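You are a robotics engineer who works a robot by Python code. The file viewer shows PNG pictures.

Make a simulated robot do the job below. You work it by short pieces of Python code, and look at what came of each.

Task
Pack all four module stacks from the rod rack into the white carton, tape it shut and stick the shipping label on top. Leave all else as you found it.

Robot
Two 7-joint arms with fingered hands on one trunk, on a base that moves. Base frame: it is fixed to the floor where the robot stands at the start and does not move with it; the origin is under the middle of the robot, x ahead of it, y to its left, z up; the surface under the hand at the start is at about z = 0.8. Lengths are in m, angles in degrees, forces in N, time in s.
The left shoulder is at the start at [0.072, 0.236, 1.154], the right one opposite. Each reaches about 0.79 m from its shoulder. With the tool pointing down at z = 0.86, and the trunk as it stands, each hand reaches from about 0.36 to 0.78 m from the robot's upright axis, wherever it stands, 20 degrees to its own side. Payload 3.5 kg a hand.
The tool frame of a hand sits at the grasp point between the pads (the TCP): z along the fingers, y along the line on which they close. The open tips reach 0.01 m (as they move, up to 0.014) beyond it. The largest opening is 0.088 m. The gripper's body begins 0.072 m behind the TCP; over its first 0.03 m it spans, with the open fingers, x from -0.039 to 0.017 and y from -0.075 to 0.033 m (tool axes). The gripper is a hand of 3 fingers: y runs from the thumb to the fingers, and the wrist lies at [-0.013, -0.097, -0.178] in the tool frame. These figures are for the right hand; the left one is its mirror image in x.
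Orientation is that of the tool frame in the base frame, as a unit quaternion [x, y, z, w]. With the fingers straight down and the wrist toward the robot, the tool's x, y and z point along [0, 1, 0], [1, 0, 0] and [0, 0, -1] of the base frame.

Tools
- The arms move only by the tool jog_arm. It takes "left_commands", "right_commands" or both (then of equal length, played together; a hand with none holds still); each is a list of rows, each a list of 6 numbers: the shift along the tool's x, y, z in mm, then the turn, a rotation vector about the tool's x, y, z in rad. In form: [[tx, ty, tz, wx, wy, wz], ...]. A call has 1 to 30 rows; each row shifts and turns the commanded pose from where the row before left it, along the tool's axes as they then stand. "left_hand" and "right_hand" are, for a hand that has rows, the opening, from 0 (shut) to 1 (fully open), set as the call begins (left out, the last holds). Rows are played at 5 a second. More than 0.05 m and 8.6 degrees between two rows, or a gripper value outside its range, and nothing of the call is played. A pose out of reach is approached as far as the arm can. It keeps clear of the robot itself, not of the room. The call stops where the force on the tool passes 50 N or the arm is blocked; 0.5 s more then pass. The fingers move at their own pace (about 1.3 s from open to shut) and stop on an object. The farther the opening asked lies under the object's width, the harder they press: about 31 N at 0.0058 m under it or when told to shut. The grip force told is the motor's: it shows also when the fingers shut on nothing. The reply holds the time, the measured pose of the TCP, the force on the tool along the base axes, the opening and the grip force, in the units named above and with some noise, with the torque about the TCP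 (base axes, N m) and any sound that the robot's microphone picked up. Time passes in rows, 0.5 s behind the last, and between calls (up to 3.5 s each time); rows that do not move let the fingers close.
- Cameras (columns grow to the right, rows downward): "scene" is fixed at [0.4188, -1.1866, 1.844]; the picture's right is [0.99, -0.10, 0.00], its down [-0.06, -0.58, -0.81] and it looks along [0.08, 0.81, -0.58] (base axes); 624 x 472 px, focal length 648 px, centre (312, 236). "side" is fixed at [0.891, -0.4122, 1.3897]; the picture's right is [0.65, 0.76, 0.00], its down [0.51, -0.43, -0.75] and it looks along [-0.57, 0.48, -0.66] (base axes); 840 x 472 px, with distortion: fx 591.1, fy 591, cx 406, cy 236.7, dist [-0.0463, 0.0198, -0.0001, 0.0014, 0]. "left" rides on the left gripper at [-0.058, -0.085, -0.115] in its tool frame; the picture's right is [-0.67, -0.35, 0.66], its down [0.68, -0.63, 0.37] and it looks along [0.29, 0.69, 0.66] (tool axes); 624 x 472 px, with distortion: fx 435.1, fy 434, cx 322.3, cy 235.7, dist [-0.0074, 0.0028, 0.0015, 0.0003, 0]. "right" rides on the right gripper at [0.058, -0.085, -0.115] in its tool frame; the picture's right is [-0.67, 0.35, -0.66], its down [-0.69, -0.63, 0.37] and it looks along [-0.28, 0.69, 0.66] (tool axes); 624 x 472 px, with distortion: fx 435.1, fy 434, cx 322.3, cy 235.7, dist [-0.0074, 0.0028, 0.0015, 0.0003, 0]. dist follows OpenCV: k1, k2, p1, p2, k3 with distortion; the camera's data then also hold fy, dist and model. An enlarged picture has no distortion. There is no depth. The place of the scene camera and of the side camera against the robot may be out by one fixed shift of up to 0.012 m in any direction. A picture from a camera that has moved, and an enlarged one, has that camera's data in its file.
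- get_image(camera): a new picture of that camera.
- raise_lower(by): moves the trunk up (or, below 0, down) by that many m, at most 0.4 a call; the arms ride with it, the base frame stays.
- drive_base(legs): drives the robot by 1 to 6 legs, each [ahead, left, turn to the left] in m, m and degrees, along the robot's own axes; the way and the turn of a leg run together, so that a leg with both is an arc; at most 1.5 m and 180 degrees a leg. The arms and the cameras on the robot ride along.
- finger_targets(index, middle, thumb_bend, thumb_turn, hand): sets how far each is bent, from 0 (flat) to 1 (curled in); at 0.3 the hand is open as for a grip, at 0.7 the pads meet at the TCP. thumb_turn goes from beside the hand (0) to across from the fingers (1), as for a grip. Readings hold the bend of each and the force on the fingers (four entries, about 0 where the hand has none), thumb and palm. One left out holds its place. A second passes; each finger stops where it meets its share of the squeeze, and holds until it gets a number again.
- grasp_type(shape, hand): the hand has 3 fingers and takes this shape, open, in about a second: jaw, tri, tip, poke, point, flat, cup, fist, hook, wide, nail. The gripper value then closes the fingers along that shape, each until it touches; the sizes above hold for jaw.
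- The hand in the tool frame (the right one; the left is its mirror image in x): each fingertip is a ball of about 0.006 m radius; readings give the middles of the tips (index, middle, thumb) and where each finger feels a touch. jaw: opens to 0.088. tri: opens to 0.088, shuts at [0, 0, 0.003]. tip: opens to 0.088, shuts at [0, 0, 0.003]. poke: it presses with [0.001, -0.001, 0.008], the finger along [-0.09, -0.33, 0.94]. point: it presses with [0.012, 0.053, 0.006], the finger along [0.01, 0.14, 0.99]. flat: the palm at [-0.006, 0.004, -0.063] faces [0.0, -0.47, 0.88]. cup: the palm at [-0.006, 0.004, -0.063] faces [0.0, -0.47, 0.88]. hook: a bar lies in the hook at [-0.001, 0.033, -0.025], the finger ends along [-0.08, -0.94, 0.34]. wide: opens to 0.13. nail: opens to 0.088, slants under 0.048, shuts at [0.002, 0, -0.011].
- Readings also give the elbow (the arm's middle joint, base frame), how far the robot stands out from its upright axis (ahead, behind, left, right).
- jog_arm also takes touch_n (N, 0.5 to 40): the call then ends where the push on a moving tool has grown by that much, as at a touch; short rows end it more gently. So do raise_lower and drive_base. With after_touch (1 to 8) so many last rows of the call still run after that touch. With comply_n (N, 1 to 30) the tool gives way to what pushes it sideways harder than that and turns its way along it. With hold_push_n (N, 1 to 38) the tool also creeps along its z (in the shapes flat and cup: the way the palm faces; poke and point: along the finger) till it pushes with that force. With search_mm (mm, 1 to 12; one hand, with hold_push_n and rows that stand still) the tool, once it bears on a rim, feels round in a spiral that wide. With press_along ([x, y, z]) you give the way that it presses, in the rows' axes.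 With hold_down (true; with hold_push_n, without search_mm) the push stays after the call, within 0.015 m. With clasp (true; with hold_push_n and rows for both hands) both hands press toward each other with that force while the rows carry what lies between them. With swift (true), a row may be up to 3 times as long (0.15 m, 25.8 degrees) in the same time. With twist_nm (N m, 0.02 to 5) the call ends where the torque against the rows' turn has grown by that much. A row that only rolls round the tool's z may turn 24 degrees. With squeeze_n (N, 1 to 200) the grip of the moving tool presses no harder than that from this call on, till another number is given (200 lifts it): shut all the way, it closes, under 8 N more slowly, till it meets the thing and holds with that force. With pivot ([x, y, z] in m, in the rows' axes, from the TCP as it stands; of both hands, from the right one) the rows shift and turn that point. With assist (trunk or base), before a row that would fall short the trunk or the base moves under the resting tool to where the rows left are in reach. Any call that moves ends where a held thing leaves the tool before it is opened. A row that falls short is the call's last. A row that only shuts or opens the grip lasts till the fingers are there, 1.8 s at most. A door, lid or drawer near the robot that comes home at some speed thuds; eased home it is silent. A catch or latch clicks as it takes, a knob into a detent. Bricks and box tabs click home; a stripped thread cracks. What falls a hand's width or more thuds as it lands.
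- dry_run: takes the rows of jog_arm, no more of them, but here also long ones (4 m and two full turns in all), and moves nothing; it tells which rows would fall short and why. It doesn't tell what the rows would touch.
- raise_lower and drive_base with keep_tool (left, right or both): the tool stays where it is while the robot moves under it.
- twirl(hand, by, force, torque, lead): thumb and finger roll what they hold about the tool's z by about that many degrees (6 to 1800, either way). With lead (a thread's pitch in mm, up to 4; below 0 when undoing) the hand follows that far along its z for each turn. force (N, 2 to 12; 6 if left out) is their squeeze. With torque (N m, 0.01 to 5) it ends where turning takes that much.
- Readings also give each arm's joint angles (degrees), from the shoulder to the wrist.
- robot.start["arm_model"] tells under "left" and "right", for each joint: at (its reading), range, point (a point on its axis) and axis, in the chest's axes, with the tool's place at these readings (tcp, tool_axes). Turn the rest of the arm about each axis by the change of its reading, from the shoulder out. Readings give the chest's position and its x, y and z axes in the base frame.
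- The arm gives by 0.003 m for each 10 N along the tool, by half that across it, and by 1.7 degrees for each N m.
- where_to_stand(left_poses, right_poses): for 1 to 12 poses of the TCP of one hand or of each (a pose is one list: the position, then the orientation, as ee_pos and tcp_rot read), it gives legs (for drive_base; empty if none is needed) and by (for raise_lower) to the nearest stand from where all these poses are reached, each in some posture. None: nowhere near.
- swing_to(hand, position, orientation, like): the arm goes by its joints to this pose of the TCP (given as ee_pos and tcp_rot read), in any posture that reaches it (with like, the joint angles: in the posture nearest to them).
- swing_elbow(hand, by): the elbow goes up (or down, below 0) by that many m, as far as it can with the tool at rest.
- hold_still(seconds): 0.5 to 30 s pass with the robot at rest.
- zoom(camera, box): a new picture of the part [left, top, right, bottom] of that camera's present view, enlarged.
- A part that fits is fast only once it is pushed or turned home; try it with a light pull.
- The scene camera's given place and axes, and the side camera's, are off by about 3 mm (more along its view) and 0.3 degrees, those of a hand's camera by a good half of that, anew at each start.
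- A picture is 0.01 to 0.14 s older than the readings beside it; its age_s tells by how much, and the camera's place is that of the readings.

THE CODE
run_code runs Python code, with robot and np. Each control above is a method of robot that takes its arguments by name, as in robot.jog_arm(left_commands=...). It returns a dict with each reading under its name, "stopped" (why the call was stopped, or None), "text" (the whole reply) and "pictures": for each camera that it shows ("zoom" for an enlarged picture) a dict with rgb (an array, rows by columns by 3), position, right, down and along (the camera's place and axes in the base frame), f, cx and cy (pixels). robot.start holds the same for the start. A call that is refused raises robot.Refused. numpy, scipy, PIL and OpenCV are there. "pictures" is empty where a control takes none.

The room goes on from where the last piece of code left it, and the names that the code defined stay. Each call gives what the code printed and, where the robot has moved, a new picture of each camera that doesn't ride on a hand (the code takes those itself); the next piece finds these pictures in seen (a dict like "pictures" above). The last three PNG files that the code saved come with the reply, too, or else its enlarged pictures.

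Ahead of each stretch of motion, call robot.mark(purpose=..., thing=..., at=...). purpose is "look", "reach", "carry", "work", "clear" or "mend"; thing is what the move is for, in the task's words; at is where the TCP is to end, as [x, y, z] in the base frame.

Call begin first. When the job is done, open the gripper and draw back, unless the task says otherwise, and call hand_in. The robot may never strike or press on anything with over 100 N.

Request:
begin()

```text
The code runs in /workdir/runs/start0.
time: 0.0
left_ee_pos: [0.4578, 0.1645, 1.0271]
left_tcp_rot: [0.707, 0.707, -0.001, -0.001]
left_force: [0.5, -0.4, -0.5]
left_moment: [0.06, 0.02, -0.01]
left_gripper_width: 0.0876
left_grasp_force: 0.0
left_shape: jaw
left_bend: [0.3, 0.3, 0.3, 0.97]
left_finger forces: [0.1, 0.0, 0.0, 0.0, 0.0, 0.0]
left_fingertips: [[-0.0048, 0.0495, 0.0017], [0.0098, 0.05, 0.0026], [0.0006, -0.0506, 0.0014]]
left_joint angles: [72.7, 64.8, -45.9, 131.0, 98.6, -116.8, 114.5]
left_elbow: [0.2872, 0.4486, 1.1415]
right_ee_pos: [0.4633, -0.1297, 1.061]
right_tcp_rot: [0.707, 0.707, -0.001, 0.0]
right_force: [-0.1, 0.7, -0.4]
right_moment: [0.01, 0.02, -0.01]
right_gripper_width: 0.0876
right_grasp_force: 0.1
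right_shape: jaw
right_bend: [0.3, 0.3, 0.3, 0.97]
right_finger forces: [0.2, 0.0, 0.0, 0.0, 0.0, 0.0]
right_fingertips: [[0.0054, 0.0487, 0.0012], [-0.0096, 0.0504, 0.003], [-0.0004, -0.0505, 0.0011]]
right_joint angles: [99.4, 66.9, -70.0, 127.2, -142.3, 102.3, -127.4]
right_elbow: [0.2962, -0.4242, 1.2395]
trunk travel left (down, up): [-0.225, 0.23]
robot x, y, heading: [-0.0027, 0.0019, 0.0]
stands out: [0.528, 0.23, 0.518, 0.485]
chest position: [0.0167, 0.001, 1.1479]
chest axes: [[0.9897, 0.0, -0.1429], [0.0, 1.0, -0.0001], [0.1429, 0.0001, 0.9897]]
at 0 s; pictures: scene, side
```

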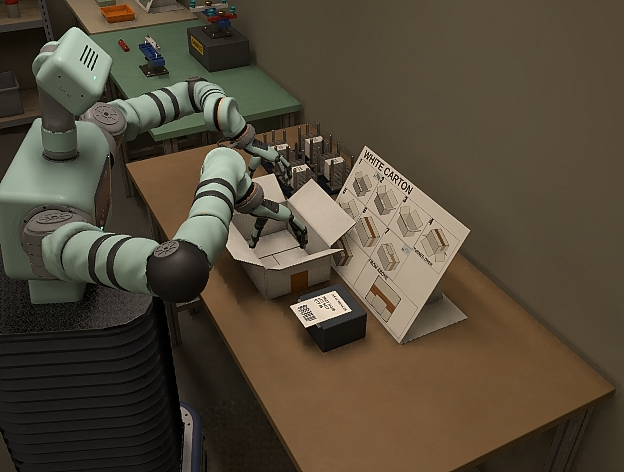

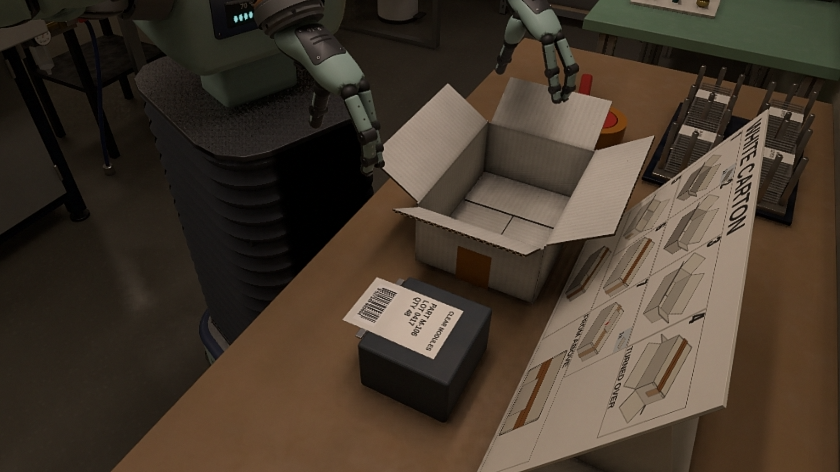

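```python
from PIL import Image
import cv2, json
def save(p, name):
    Image.fromarray(p['rgb']).save(name)
print({k:(v if k not in ('pictures','text') else None) for k,v in robot.start.items()})
r=robot.get_image(camera='left'); save(r['pictures']['left'],'l.png'); print({k:v for k,v in r['pictures']['left'].items() if k!='rgb'})
r=robot.get_image(camera='right'); save(r['pictures']['right'],'r.png')
r=robot.zoom(camera='scene', box=[320,135,480,350]); save(r['pictures']['zoom'],'z.png'); print({k:v for k,v in r['pictures']['zoom'].items() if k!='rgb'}, r['pictures']['zoom']['rgb'].shape)
```

```text
{'stopped': None, 'text': None, 'time': 0.0, 'left_ee_pos': [0.4578, 0.1645, 1.0271], 'left_tcp_rot': [0.707, 0.707, -0.001, -0.001], 'left_force': [0.5, -0.4, -0.5], 'left_moment': [0.06, 0.02, -0.01], 'left_gripper_width': 0.0876, 'left_grasp_force': 0.0, 'left_shape': 'jaw', 'left_bend': [0.3, 0.3, 0.3, 0.97], 'left_finger forces': [0.1, 0.0, 0.0, 0.0, 0.0, 0.0], 'left_fingertips': [[-0.0048, 0.0495, 0.0017], [0.0098, 0.05, 0.0026], [0.0006, -0.0506, 0.0014]], 'left_joint angles': [72.7, 64.8, -45.9, 131.0, 98.6, -116.8, 114.5], 'left_elbow': [0.2872, 0.4486, 1.1415], 'right_ee_pos': [0.4633, -0.1297, 1.061], 'right_tcp_rot': [0.707, 0.707, -0.001, 0.0], 'right_force': [-0.1, 0.7, -0.4], 'right_moment': [0.01, 0.02, -0.01], 'right_gripper_width': 0.0876, 'right_grasp_force': 0.1, 'right_shape': 'jaw', 'right_bend': [0.3, 0.3, 0.3, 0.97], 'right_finger forces': [0.2, 0.0, 0.0, 0.0, 0.0, 0.0], 'right_fingertips': [[0.0054, 0.0487, 0.0012], [-0.0096, 0.0504, 0.003], [-0.0004, -0.0505, 0.0011]], 'right_joint angles': [99.4, 66.9, -70.0, 127.2, -142.3, 102.3, -127.4], 'right_elbow': [0.2962, -0.4242, 1.2395], 'trunk travel left (down, up)': [-0.225, 0.23], 'robot x, y, heading':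 [-0.0027, 0.0019, 0.0], 'stands out': [0.528, 0.23, 0.518, 0.485], 'chest position': [0.0167, 0.001, 1.1479], 'chest axes': [[0.9897, 0.0, -0.1429], [0.0, 1.0, -0.0001], [0.1429, 0.0001, 0.9897]], 'pictures': None, 'arm_model': {'left': {'at': [72.68, 64.77, -45.91, 131.04, 98.65, -116.76, 114.53], 'range': [[-66.0, 170.0], [-23.0, 147.0], [-147.0, 147.0], [2.0, 144.0], [-164.0, 164.0], [-164.0, 164.0], [-172.0, 172.0]], 'point': [[0.0362, 0.1728, 0.0008], [0.0552, 0.2361, 0.0143], [0.1133, 0.3052, 0.0168], [0.2696, 0.4487, 0.0327], [0.3076, 0.3655, 0.0618], [0.3299, 0.1781, 0.1084], [0.369, 0.1781, 0.0697]], 'axis': [[0.001, -0.9553, -0.2957], [0.2949, -0.2822, 0.9129], [-0.6439, -0.7646, -0.0284], [0.2794, -0.2004, -0.939], [-0.1145, 0.964, -0.2399], [-0.9098, 0.3588, -0.2087], [-0.7111, -0.0003, 0.7031]], 'slides': [False, False, False, False, False, False, False], 'tcp': [0.4515, 0.1655, -0.0535], 'tool_axes': [[-0.0007, 1.0, -0.0003], [0.9895, 0.0007, 0.1448], [0.1448, -0.0002, -0.9895]]}, 'right': {'at': [99.41, 66.89, -70.05, 127.24, -142.26, 102.26, -127.41], 'range': [[-66.0, 170.0], [-23.0, 147.0], [-147.0, 147.0], [2.0, 144.0], [-164.0, 164.0], [-164.0, 164.0], [-172.0, 172.0]], 'point': [[0.0362, -0.1732, 0.0008], [0.0558, -0.2337, 0.023], [0.1133, -0.2967, 0.0527], [0.2664, -0.4231, 0.1293], [0.3045, -0.3359, 0.1418], [0.3302, -0.1433, 0.1428], [0.3694, -0.1432, 0.1041]], 'axis': [[-0.0009, -0.9554, 0.2954], [0.1666, -0.2914, -0.942], [0.6371, -0.6974, 0.3284], [-0.4134, 0.0505, 0.9092], [0.1323, 0.9912, 0.0051], [-0.1282, 0.5261, -0.8407], [0.7111, 0.0004, -0.7031]], 'slides': [False, False, False, False, False, False, False], 'tcp': [0.4518, -0.1305, -0.0192], 'tool_axes': [[-0.0005, 1.0, 0.0001], [0.9895, 0.0005, 0.1447], [0.1447, 0.0002, -0.9895]]}}}
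{'position': array([0.3738, 0.1066, 1.143 ]), 'right': array([-0.3495, -0.6701, -0.6548]), 'down': array([-0.6306,  0.6851, -0.3646]), 'along': array([ 0.6929,  0.2855, -0.662 ]), 'f': 435.1, 'cx': 322.3, 'cy': 235.7, 'fy': 434.0, 'dist': array([-0.0074,  0.0028,  0.0015,  0.0003,  0.    ]), 'model': 'radial', 'age_s': 0.071}
{'position': array([ 0.4188, -1.1866,  1.844 ]), 'right': array([ 0.9945, -0.1046,  0.    ]), 'down': array([-0.0612, -0.5817, -0.8111]), 'along': array([ 0.0849,  0.8066, -0.5849]), 'f': 1423.5, 'cx': 118.8, 'cy': 221.7, 'age_s': 0.088} (472, 624, 3)
at 0 s; pictures: l.png, r.png, z.png
```

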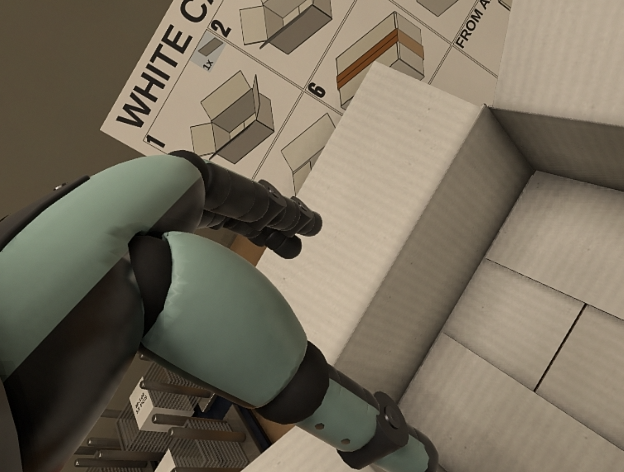

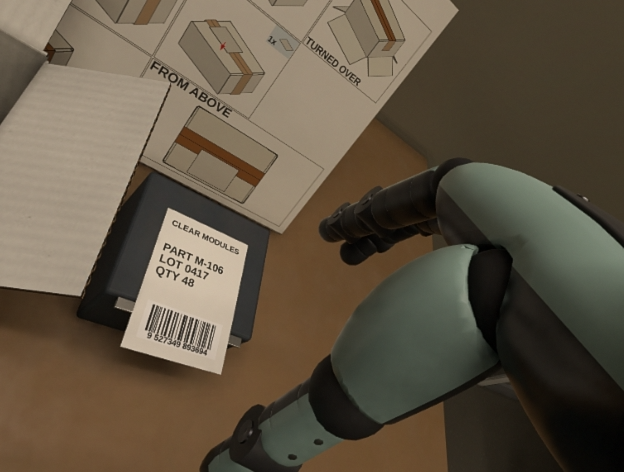

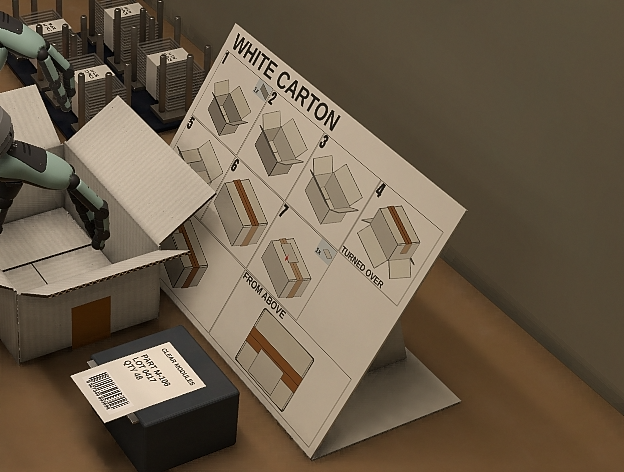

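```python
Z={}
def zoom(cam, box, name):
    r=robot.zoom(camera=cam, box=box); p=r['pictures']['zoom']; save(p,name); Z[name]=p; return p
zoom('scene',[340,140,430,230],'z1.png')
zoom('scene',[385,185,475,275],'z2.png')
zoom('scene',[330,230,440,330],'z3.png')
```

```text
at 0 s; pictures: z1.png, z2.png, z3.png
```

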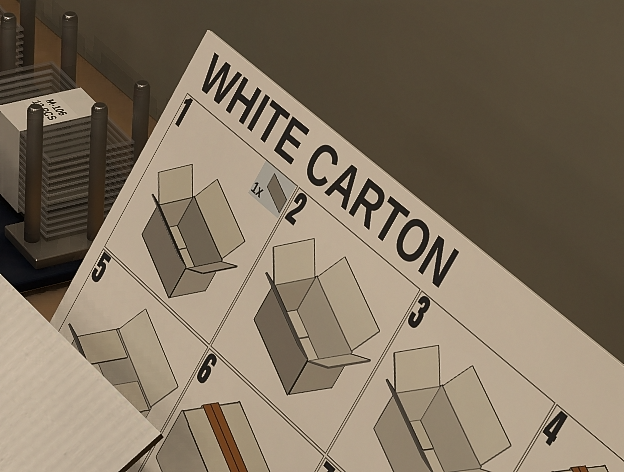

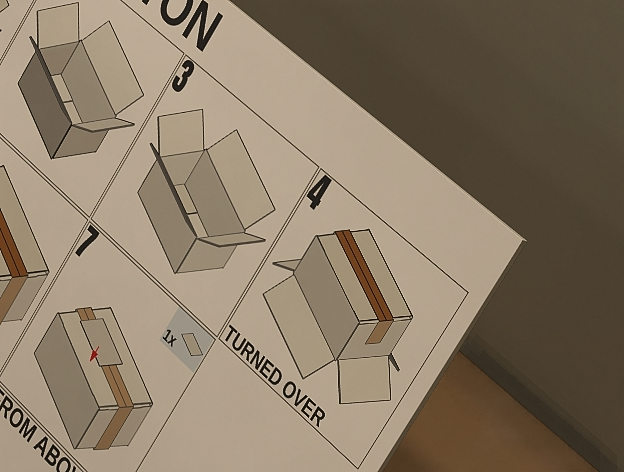

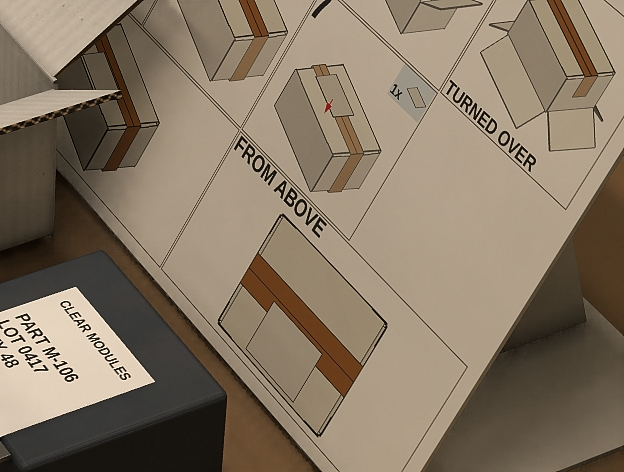

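```python
zoom('side',[620,50,840,240],'z1.png')
zoom('side',[530,50,680,180],'z2.png')
zoom('scene',[240,115,360,205],'z3.png')
```

```text
at 0 s; pictures: z1.png, z2.png, z3.png
```

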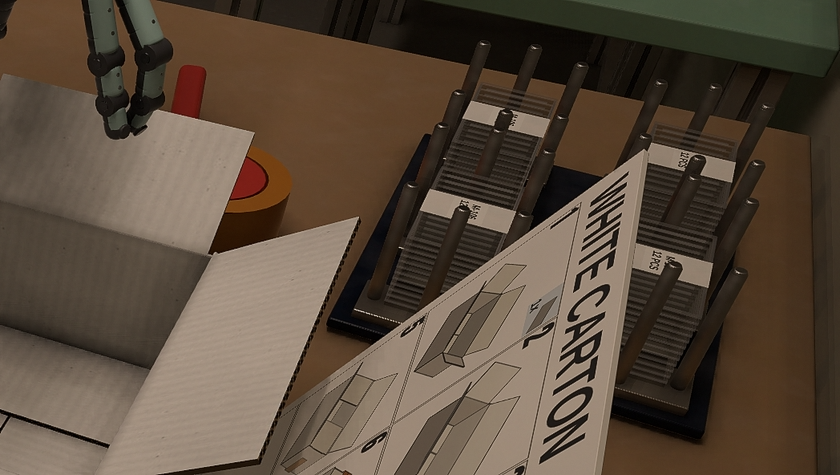

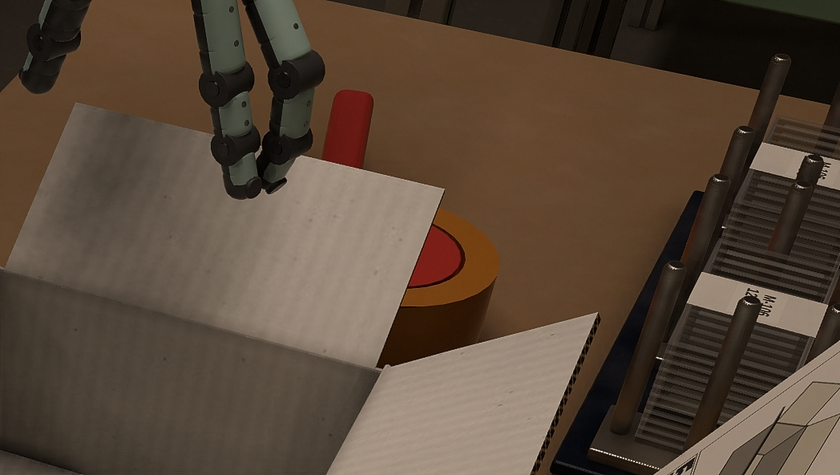

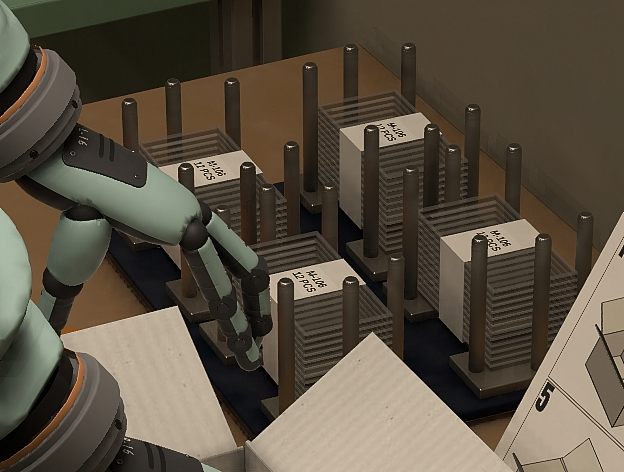

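```python
zoom('side',[370,60,670,320],'z1.png')
zoom('side',[330,255,510,430],'z2.png')
zoom('scene',[215,165,375,315],'z3.png')
```

```text
at 0 s; pictures: z1.png, z2.png, z3.png
```

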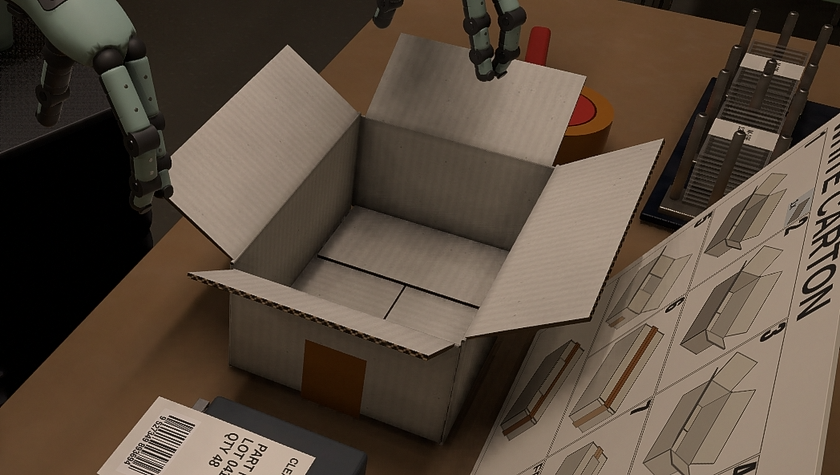

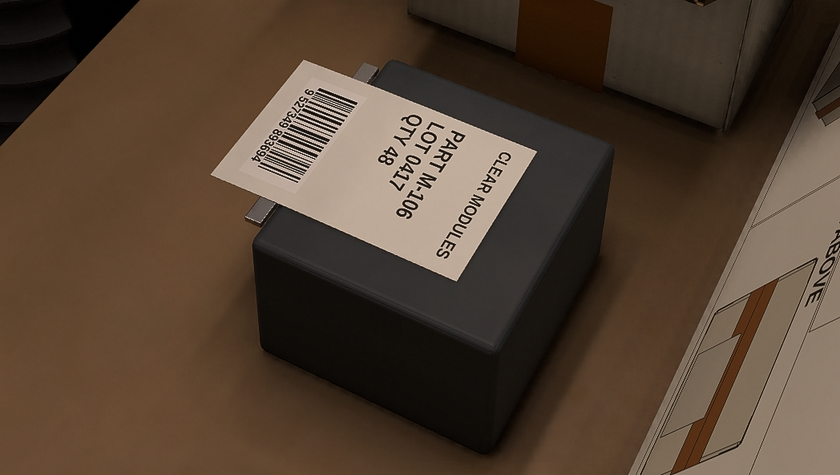

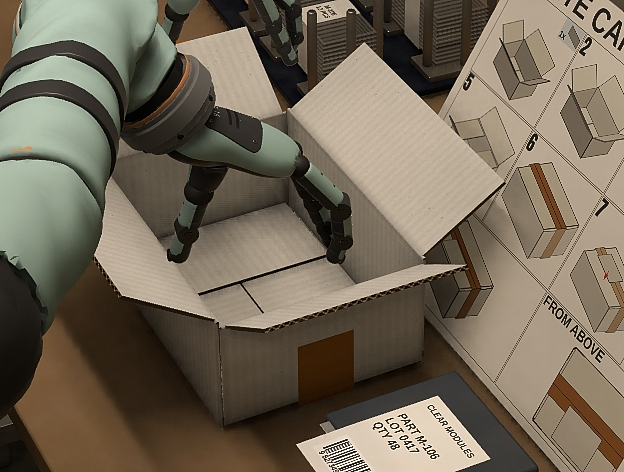

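```python
np.set_printoptions(precision=4, suppress=True)
def ray(p,u,v):
    x=(u-p['cx'])/p['f']; y=(v-p['cy'])/p.get('fy',p['f'])
    if 'dist' in p and p['dist'] is not None:
        K=np.array([[p['f'],0,p['cx']],[0,p.get('fy',p['f']),p['cy']],[0,0,1.]])
        x,y=cv2.undistortPoints(np.array([[[u,v]]],float),K,np.array(p['dist'],float))[0,0]
    d=np.array(p['right'])*x+np.array(p['down'])*y+np.array(p['along'])
    return np.array(p['position'],float), d/np.linalg.norm(d)
def tri(*obs):
    A=np.zeros((3,3));b=np.zeros(3);R=[]
    for p,u,v in obs:
        o,d=ray(p,u,v);M=np.eye(3)-np.outer(d,d);A+=M;b+=M@o;R.append((o,M))
    X=np.linalg.solve(A,b)
    return X, np.array([np.linalg.norm(M@(X-o)) for o,M in R])
def onz(p,u,v,z):
    o,d=ray(p,u,v); return o+d*(z-o[2])/d[2]
def proj(p,X):
    X=np.atleast_2d(np.array(X,float))-np.array(p['position'])
    c=np.stack([X@np.array(p['right']),X@np.array(p['down']),X@np.array(p['along'])],1)
    K=np.array([[p['f'],0,p['cx']],[0,p.get('fy',p['f']),p['cy']],[0,0,1.]])
    d=np.array(p['dist'],float) if p.get('dist') is not None else np.zeros(5)
    return cv2.projectPoints(c,np.zeros(3),np.zeros(3),K,d)[0][:,0]
sd=Z['z1.png']; sc=Z['z3.png']; lb=Z['z2.png']
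L0=robot.get_image(camera='left')['pictures']['left']; R0=robot.get_image(camera='right')['pictures']['right']
pts={
'top near-right(-x,-y)':[(sd,232,264),(sc,220,324)],
'top far-right(+x,-y)':[(sd,463,341),(sc,423,258)],
'top far-left(+x,+y)':[(sd,555,166),(sc,288,110)],
'bot near-right':[(sd,230,366),(sc,223,426)],
'bot far-right':[(sd,442,443),(sc,422,364)],
'farflap tip +y':[(sd,663,139),(sc,364,42)],
'farflap tip -y':[(sd,590,319),(sc,503,184)],
'rightflap tip -x':[(sd,188,273),(sc,266,331)],
'rightflap tip +x':[(sd,428,356),(sc,467,267)],
'leftflap tip +x':[(sd,586,76),(sc,247,26)],
'nearflap tip -y':[(sd,166,197),(sc,122,296)],
'tape top -x':[(sd,304,339),(sc,298,347)],
'tape top +x':[(sd,366,361),(sc,354,329)],
'inner floor seam':[(sd,405,285),(sc,241,282)],
}
for k,v in pts.items(): print(k,*tri(*v))
print('L', *tri((sd,463,341),(sc,423,258),(L0,485,106)))
print('L', *tri((sd,590,319),(sc,503,184),(L0,375,62)))
print('R', *tri((sd,428,356),(sc,467,267),(R0,170,83)))
print('R', *tri((sd,188,273),(sc,266,331),(R0,80,296)))
for a,b in [((305,60),(121,346)),((211,175),(221,374)),((457,281),(250,222)),((537,152),(168,208))]:
    print('label',*tri((lb,*a),(R0,*b)))
```

```text
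top near-right(-x,-y) [ 0.4351 -0.0051  0.9046] [0.0005 0.0005]
top far-right(+x,-y) [0.5951 0.0632 0.9009] [0.0005 0.0005]
top far-left(+x,+y) [0.507  0.2862 0.9014] [0.0005 0.0005]
bot near-right [ 0.4338 -0.0038  0.8018] [0.001 0.001]
bot far-right [0.5955 0.0633 0.7964] [0.001 0.001]
farflap tip +y [0.5753 0.3133 0.9486] [0.0006 0.0006]
farflap tip -y [0.6608 0.0964 0.9442] [0.0008 0.0008]
rightflap tip -x [ 0.4658 -0.0712  0.949 ] [0.0011 0.0011]
rightflap tip +x [ 0.6174 -0.0075  0.9447] [0.0006 0.0006]
leftflap tip +x [0.4774 0.3534 0.9475] [0.0009 0.0009]
nearflap tip -y [ 0.3665 -0.0092  0.9343] [0.0038 0.0038]
tape top -x [0.4938 0.0149 0.8605] [0.0003 0.0003]
tape top +x [0.5385 0.0338 0.8591] [0.0003 0.0003]
inner floor seam [0.4573 0.1759 0.8029] [0.0003 0.0003]
L [0.5963 0.0571 0.906 ] [0.0022 0.0022 0.0012]
L [0.6621 0.0856 0.9524] [0.0035 0.0034 0.0017]
R [ 0.6181 -0.0122  0.9479] [0.0024 0.0013 0.0018]
R [ 0.466  -0.0725  0.9497] [0.0016 0.0008 0.0009]
label [ 0.4846 -0.1133  0.8777] [0.001 0.001]
label [ 0.5118 -0.184   0.877 ] [0.0002 0.0002]
label [ 0.6259 -0.1376  0.8849] [0.0086 0.0086]
label [ 0.5905 -0.0719  0.8763] [0.0014 0.0014]
at 0 s; pictures: none, as the robot has not moved
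```

```python
S0=robot.get_image(camera='scene')['pictures']['scene']; D0=robot.get_image(camera='side')['pictures']['side']
B1,_=tri((S0,366,146),(D0,768,110)); B2,_=tri((S0,470,231),(D0,726,405)); 
B3=onz(S0,401,344,0.80)
print(B1,B2,B3)
def rect(p,O,ex,ey,W,H,s):
    jj,ii=np.meshgrid(np.arange(int(W*s)),np.arange(int(H*s)))
    X=O+jj.reshape(-1,1)/s*ex+ii.reshape(-1,1)/s*ey
    uv=proj(p,X).reshape(jj.shape+(2,)).astype(np.float32)
    return cv2.remap(p['rgb'],uv[...,0],uv[...,1],cv2.INTER_CUBIC)
ex=(B2-B1);W=np.linalg.norm(ex);ex/=W; ey=B3-B2; ey-=ex*(ey@ex);H=np.linalg.norm(ey);ey/=H
print(W,H)
s=2600
out=np.zeros((int(H*s),int(W*s),3),np.uint8)
for bx in [[325,140,420,230],[385,180,475,270],[325,215,430,305],[350,260,450,350],[350,180,440,270]]:
    p=robot.zoom(camera='scene',box=bx)['pictures']['zoom']
    im=rect(p,B1,ex,ey,W,H,s); m=cv2.erode((im.sum(2)>0).astype(np.uint8),np.ones((9,9)))>0
    out[m]=im[m]
Image.fromarray(out).save('b.png')
p=robot.zoom(camera='side',box=[470,100,790,472])['pictures']['zoom']
Image.fromarray(rect(p,B1,ex,ey,W,H,s)).save('b2.png')
p=robot.zoom(camera='right',box=[40,0,460,240])['pictures']['zoom']
Image.fromarray(rect(p,B1,ex,ey,W,H,s)).save('b3.png')
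```

```text
[0.7108 0.2689 1.0635] [ 0.8649 -0.1171  1.0563] [ 0.7251 -0.1783  0.8   ]
0.41574002258738085 0.29817809325617656
at 0 s; pictures: b.png, b2.png, b3.png
```

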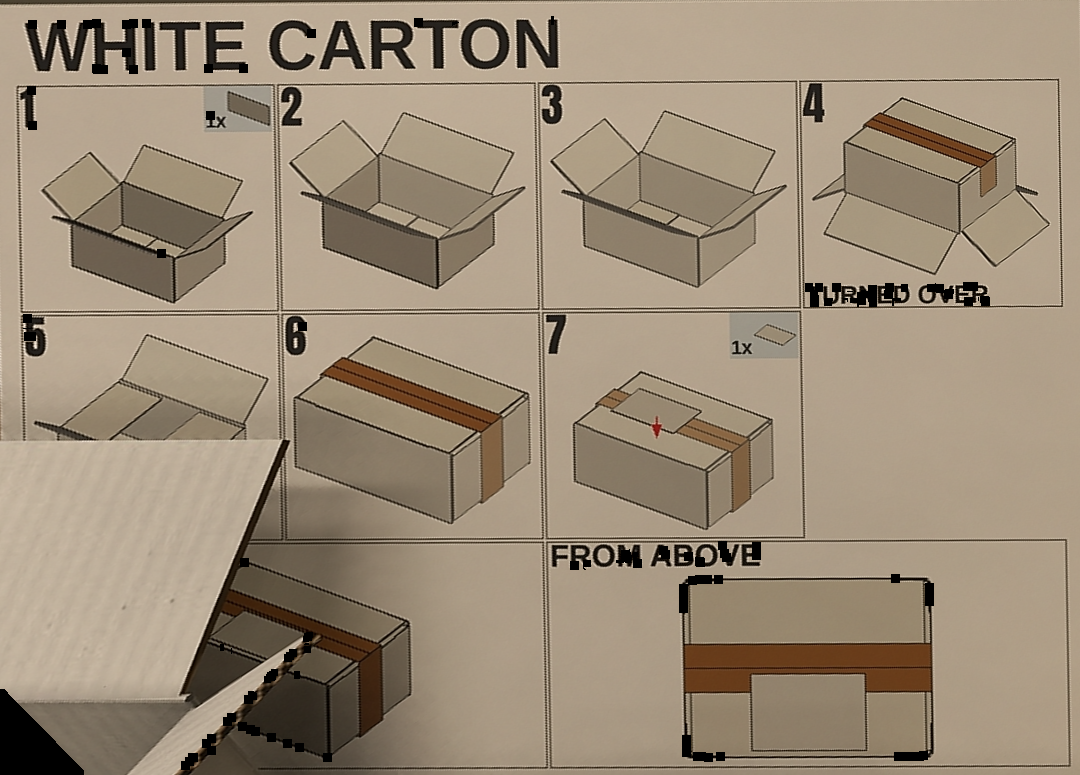

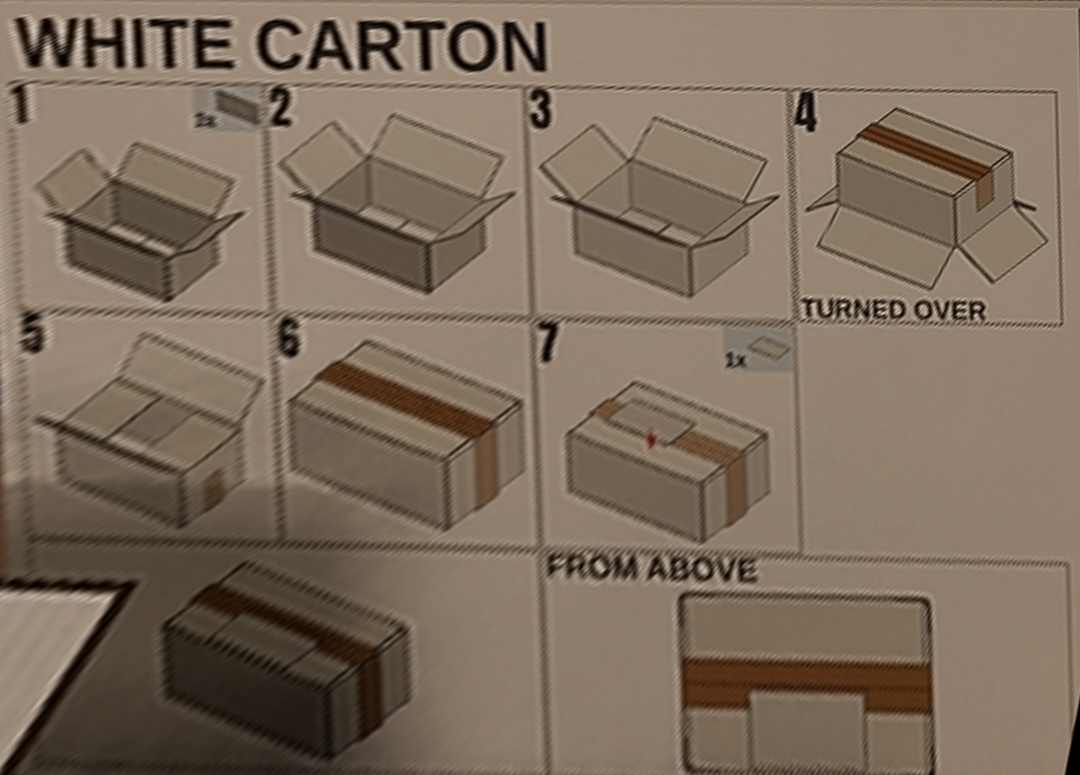

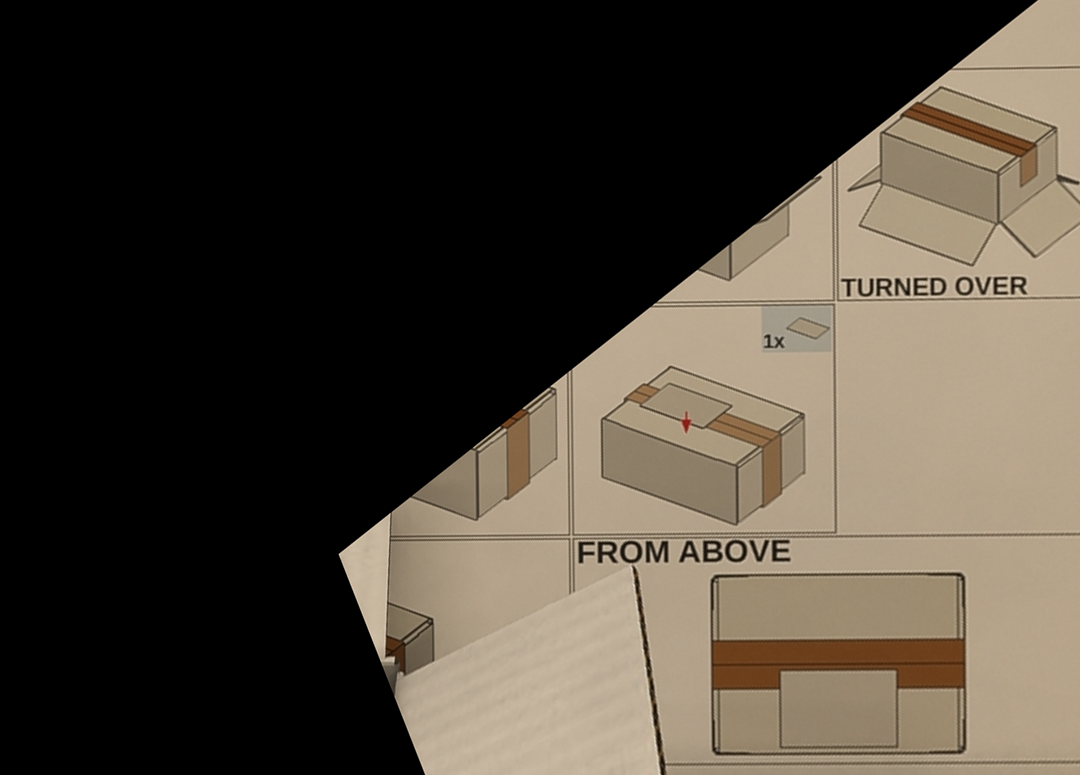

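```python
ra=zoom('scene',[255,118,360,197],'z1.png')
rb=zoom('side',[640,55,830,230],'z2.png')
rc=zoom('left',[60,340,290,472],'z3.png')
```

```text
at 0 s; pictures: z1.png, z2.png, z3.png
```

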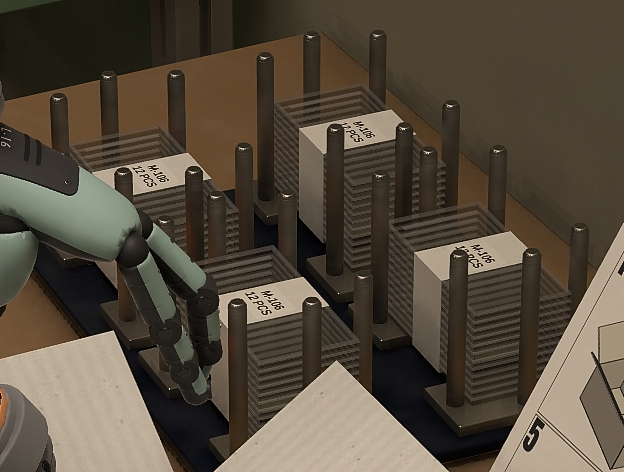

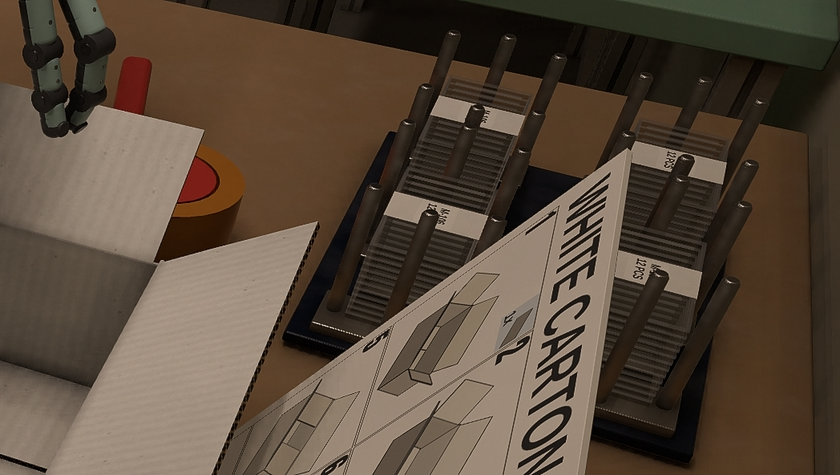

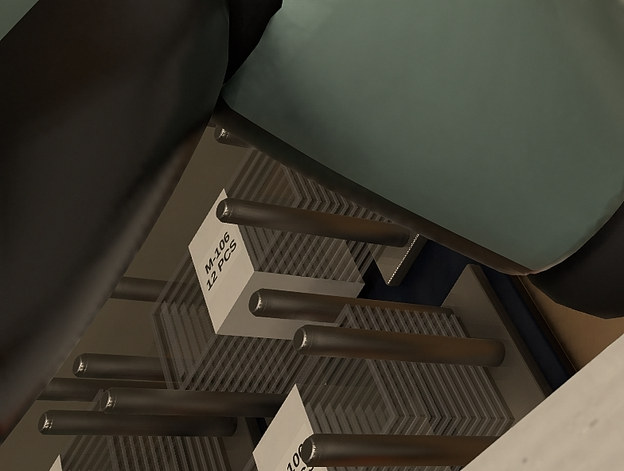

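```python
sA=[(59,97),(109,74),(176,73),(122,171),(193,170),(244,146)]
dA=[(454,33),(510,38),(560,57),(425,88),(477,108),(538,116)]
sC=[(165,219),(216,196),(288,195),(237,302),(312,301),(362,275)]
dC=[(407,123),(469,124),(522,153),(374,188),(430,213),(497,220)]
sB=[(265,56),(312,35),(378,34),(335,128),(404,127),(451,103)]
dB=[(645,76),(705,80),(762,101),(628,135),(686,159),(750,164)]
sD=[(428,149),(498,149),(532,253),(580,227)]
dD=[(681,178),(744,206),(660,273),(732,281)]
rods={}
for n,s_,d_ in [('A',sA,dA),('C',sC,dC),('B',sB,dB),('D',sD,dD)]:
    rods[n]=[]
    for a,b in zip(s_,d_):
        X,e=tri((ra,*a),(rb,*b)); print(n,X,e); rods[n].append(X)
print('band C', tri((ra,304,277),(rb,489,216)), tri((ra,243,330),(rb,384,214)))
print('band A', tri((ra,184,153),(rb,526,116)))
print('band B', tri((ra,387,110),(rb,727,162)),tri((ra,299,128),(rb,635,141)))
print('band D', tri((ra,511,231),(rb,701,270)),tri((ra,414,252),(rb,617,250)))
print('base', tri((ra,461,436),(rb,593,410)))
for z in (0.885,0.89):
    print([onz(ra,*q,z) for q in [(414,252),(511,231),(528,248),(440,280)]])
```

```text
A [0.4651 0.685  0.9   ] [0.0013 0.0013]
A [0.4933 0.7106 0.899 ] [0.0009 0.0009]
A [0.5296 0.7094 0.8985] [0.0011 0.0011]
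A [0.4936 0.5973 0.8992] [0.0004 0.0004]
A [0.5304 0.5956 0.8994] [0.0011 0.0011]
A [0.5592 0.6225 0.8969] [0.0003 0.0003]
C [0.5121 0.5415 0.9005] [0.0006 0.0006]
C [0.54   0.5649 0.9014] [0.0022 0.0022]
C [0.577  0.5652 0.898 ] [0.0007 0.0007]
C [0.5414 0.4535 0.9004] [0.0003 0.0003]
C [0.5781 0.4521 0.9002] [0.0008 0.0008]
C [0.6058 0.4798 0.8974] [0.0007 0.0007]
B [0.5797 0.7266 0.8978] [0.0013 0.0013]
B [0.6082 0.7516 0.8973] [0.0017 0.0017]
B [0.6449 0.751  0.8966] [0.0019 0.0019]
B [0.609  0.6388 0.8973] [0.0012 0.0012]
B [0.6458 0.6379 0.8964] [0.0012 0.0012]
B [0.6741 0.6623 0.8964] [0.0009 0.0009]
D [0.6549 0.6083 0.8983] [0.0011 0.0011]
D [0.6922 0.6099 0.8953] [0.0011 0.0011]
D [0.6932 0.494  0.8978] [0.0015 0.0015]
D [0.7218 0.521  0.8957] [0.0011 0.0011]
band C (array([0.5823, 0.5365, 0.8662]), array([0.0011, 0.0011])) (array([0.5454, 0.4706, 0.876 ]), array([0.0016, 0.0016]))
band A (array([0.5314, 0.6853, 0.8628]), array([0.0014, 0.0014]))
band B (array([0.6476, 0.7292, 0.8607]), array([0.0018, 0.0018])) (array([0.5963, 0.7072, 0.8631]), array([0.0013, 0.0013]))
band D (array([0.6948, 0.5743, 0.8662]), array([0.0015, 0.0015])) (array([0.6453, 0.586 , 0.8506]), array([0.0019, 0.0019]))
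base (array([0.6729, 0.5926, 0.7336]), array([0.0042, 0.0042]))
[array([0.637 , 0.5209, 0.885 ]), array([0.689 , 0.5375, 0.885 ]), array([0.6951, 0.5189, 0.885 ]), array([0.6465, 0.491 , 0.885 ])]
[array([0.6358, 0.512 , 0.89  ]), array([0.6876, 0.5285, 0.89  ]), array([0.6937, 0.51  , 0.89  ]), array([0.6453, 0.4823, 0.89  ])]
at 0 s; pictures: none, as the robot has not moved
```

```python
for q in [(126,163),(300,470),(614,391),(312,123),(467,318),(401,344)]: print(q,onz(S0,*q,0.8))
for q in [(112,470),(495,62),(825,85)]: print(q,onz(D0,*q,0.8))
print('roll',onz(D0,605,118,0.85),'handle',onz(D0,587,76,0.84))
# top views
def top(p,z,x0,x1,y0,y1,s): 
    return rect(p,np.array([x1,y1,z]),np.array([0,-1.,0]),np.array([-1.,0,0]),y1-y0,x1-x0,s)
Image.fromarray(top(S0,0.8,-0.3,1.3,-0.9,1.1,500)).save('z1.png')
zoom('scene',[100,280,260,472],'z2.png')
zoom('side',[130,40,400,400],'z3.png')
```

```text
(126, 163) [0.0095 0.7215 0.8   ]
(300, 470) [ 0.4716 -0.4745  0.8   ]
(614, 391) [ 1.1339 -0.357   0.8   ]
(312, 123) [0.6437 0.9506 0.8   ]
(467, 318) [ 0.897  -0.1114  0.8   ]
(401, 344) [ 0.7251 -0.1783  0.8   ]
(112, 470) [ 0.4656 -0.4573  0.8   ]
(495, 62) [0.0593 0.5606 0.8   ]
(825, 85) [0.595  1.0337 0.8   ]
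roll [0.4139 0.462  0.85  ] handle [0.2811 0.5914 0.84  ]
at 0 s; pictures: z1.png, z2.png, z3.png
```

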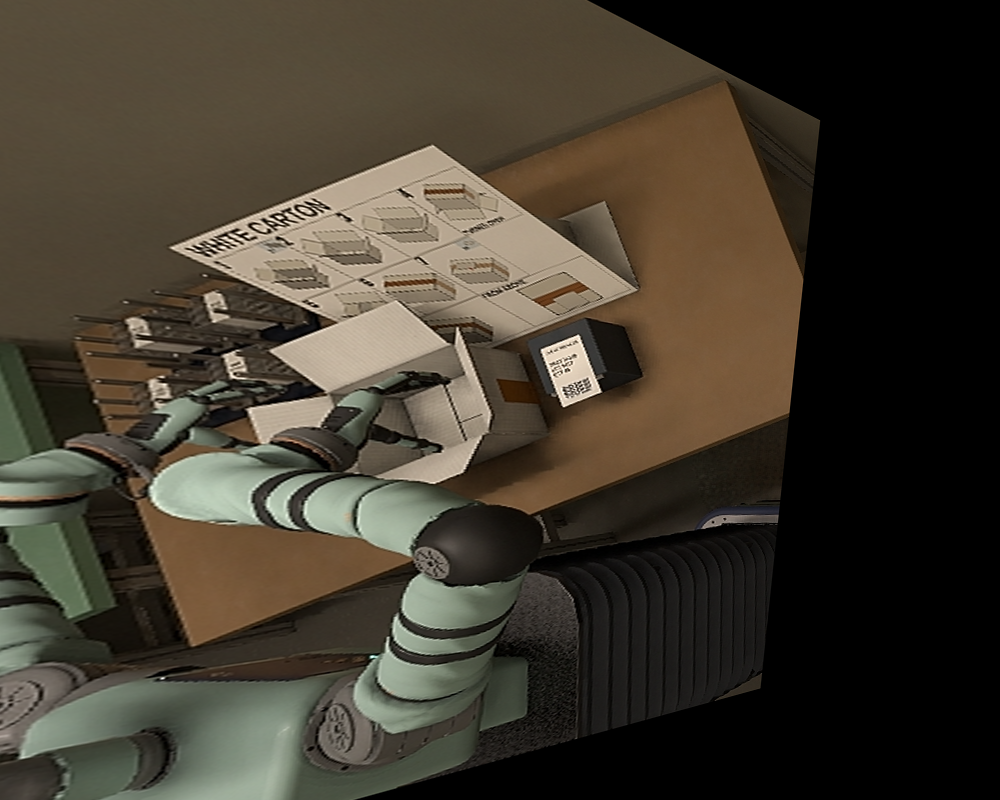

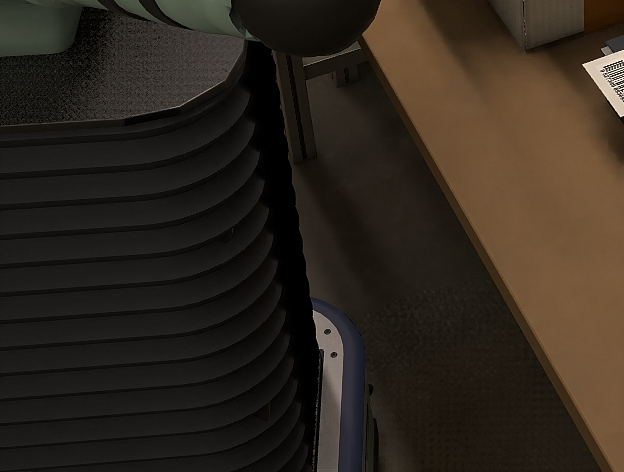

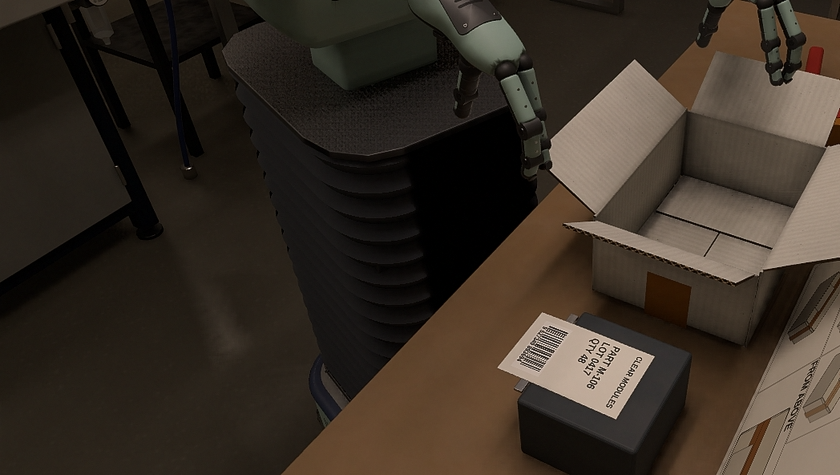

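```python
from scipy.spatial.transform import Rotation as Rot, Slerp
def Rdown(yaw,pitch=0,roll=0):
    t=np.radians(yaw); R=np.array([[-np.sin(t),np.cos(t),0],[np.cos(t),np.sin(t),0],[0,0,-1]]).T
    return R@Rot.from_euler('x',pitch,degrees=True).as_matrix()@Rot.from_euler('y',roll,degrees=True).as_matrix()
def pose(p,R): return list(map(float,p))+list(map(float,Rot.from_matrix(R).as_quat()))
st={'A':(0.512,0.653),'C':(0.559,0.509),'B':(0.627,0.695),'D':(0.674,0.551)}
cart=[pose([0.5,0.09,0.85],Rdown(22)),pose([0.46,0.21,0.85],Rdown(22)),pose([0.46,0.07,1.0],Rdown(22))]
for k,v in st.items():
    r=robot.where_to_stand(left_poses=[pose([*v,0.86],Rdown(18)),pose([*v,0.97],Rdown(18))]+cart); print(k,r['text'])
r=robot.where_to_stand(left_poses=[pose([*v,z],Rdown(18)) for v in st.values() for z in (0.86,0.97)]+cart); print(r['text'])
cs=Z['z2.png'];cd=Z['z3.png']
print(tri((cs,180,108),(cd,365,160)), tri((cs,243,55),(cd,410,145)))
for q in [(225,45),(240,28),(290,150),(365,160),(410,145),(500,108)]: print(onz(cd,*q,0.87))
print(onz(cs,355,320,0.25),onz(cs,375,420,0.2), onz(cs,305,160,0.0))
```

```text
A legs: [[0.075, 0.075, 0.0]]
by: 0.0
C legs: []
by: 0.0
B legs: [[0.075, 0.15, 0.0]]
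by: -0.1
D legs: [[0.075, 0.075, 0.0], [0.0, 0.0, -15.0]]
by: 0.0
legs: [[0.075, 0.15, 0.0]]
by: -0.1
(array([ 0.1213, -0.1046,  0.854 ]), array([0.0019, 0.0019])) (array([ 0.1772, -0.0703,  0.8856]), array([0.0049, 0.0049]))
[-0.2645 -0.123   0.87  ]
[-0.3065 -0.0831  0.87  ]
[ 0.0635 -0.1708  0.87  ]
[ 0.1418 -0.1119  0.87  ]
[ 0.1484 -0.054   0.87  ]
[0.1485 0.0818 0.87  ]
[0.206  0.1414 0.25  ] [0.2291 0.0286 0.2   ] [ 0.0808  0.6807 -0.    ]
at 0 s; pictures: scene, side
```

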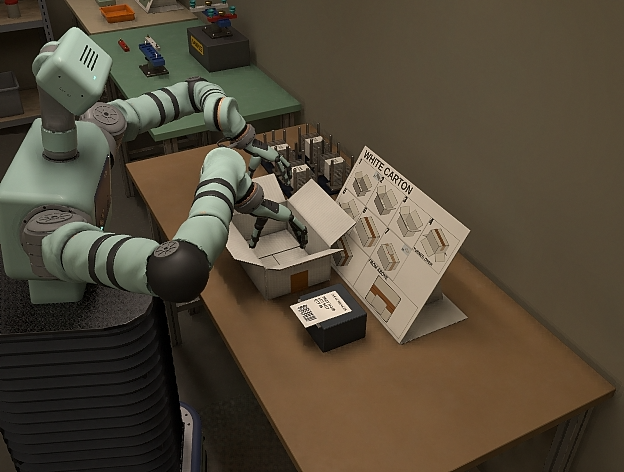

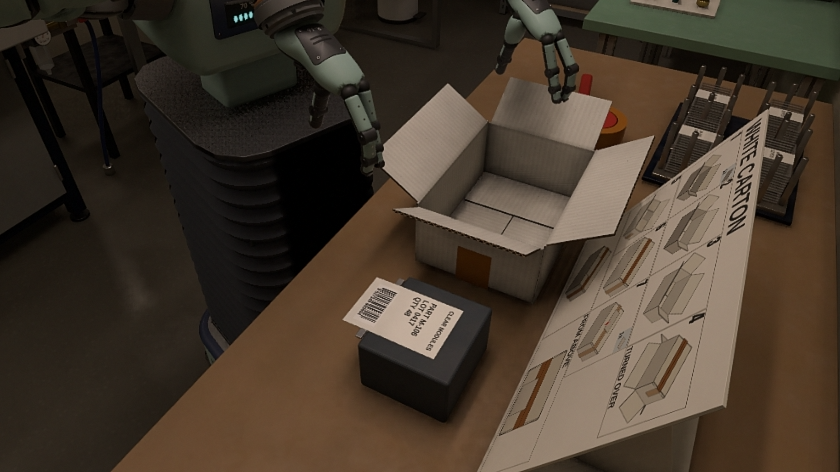

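```python
def zoom2(cam,box,name,k=2):
    p=robot.zoom(camera=cam, box=box)['pictures']['zoom']; p=dict(p)
    p['rgb']=cv2.resize(p['rgb'],None,fx=k,fy=k,interpolation=cv2.INTER_CUBIC)
    p['f']*=k; p['cx']=(p['cx']+.5)*k-.5; p['cy']=(p['cy']+.5)*k-.5
    if 'fy' in p: p['fy']*=k
    save(p,name); Z[name]=p; return p
ra2=zoom2('scene',[262,118,362,194],'z1.png')
rb2=zoom2('side',[640,75,810,171],'z2.png')
rc2=zoom2('left',[80,375,230,472],'z3.png')
```

```text
at 0 s; pictures: z1.png, z2.png, z3.png
```

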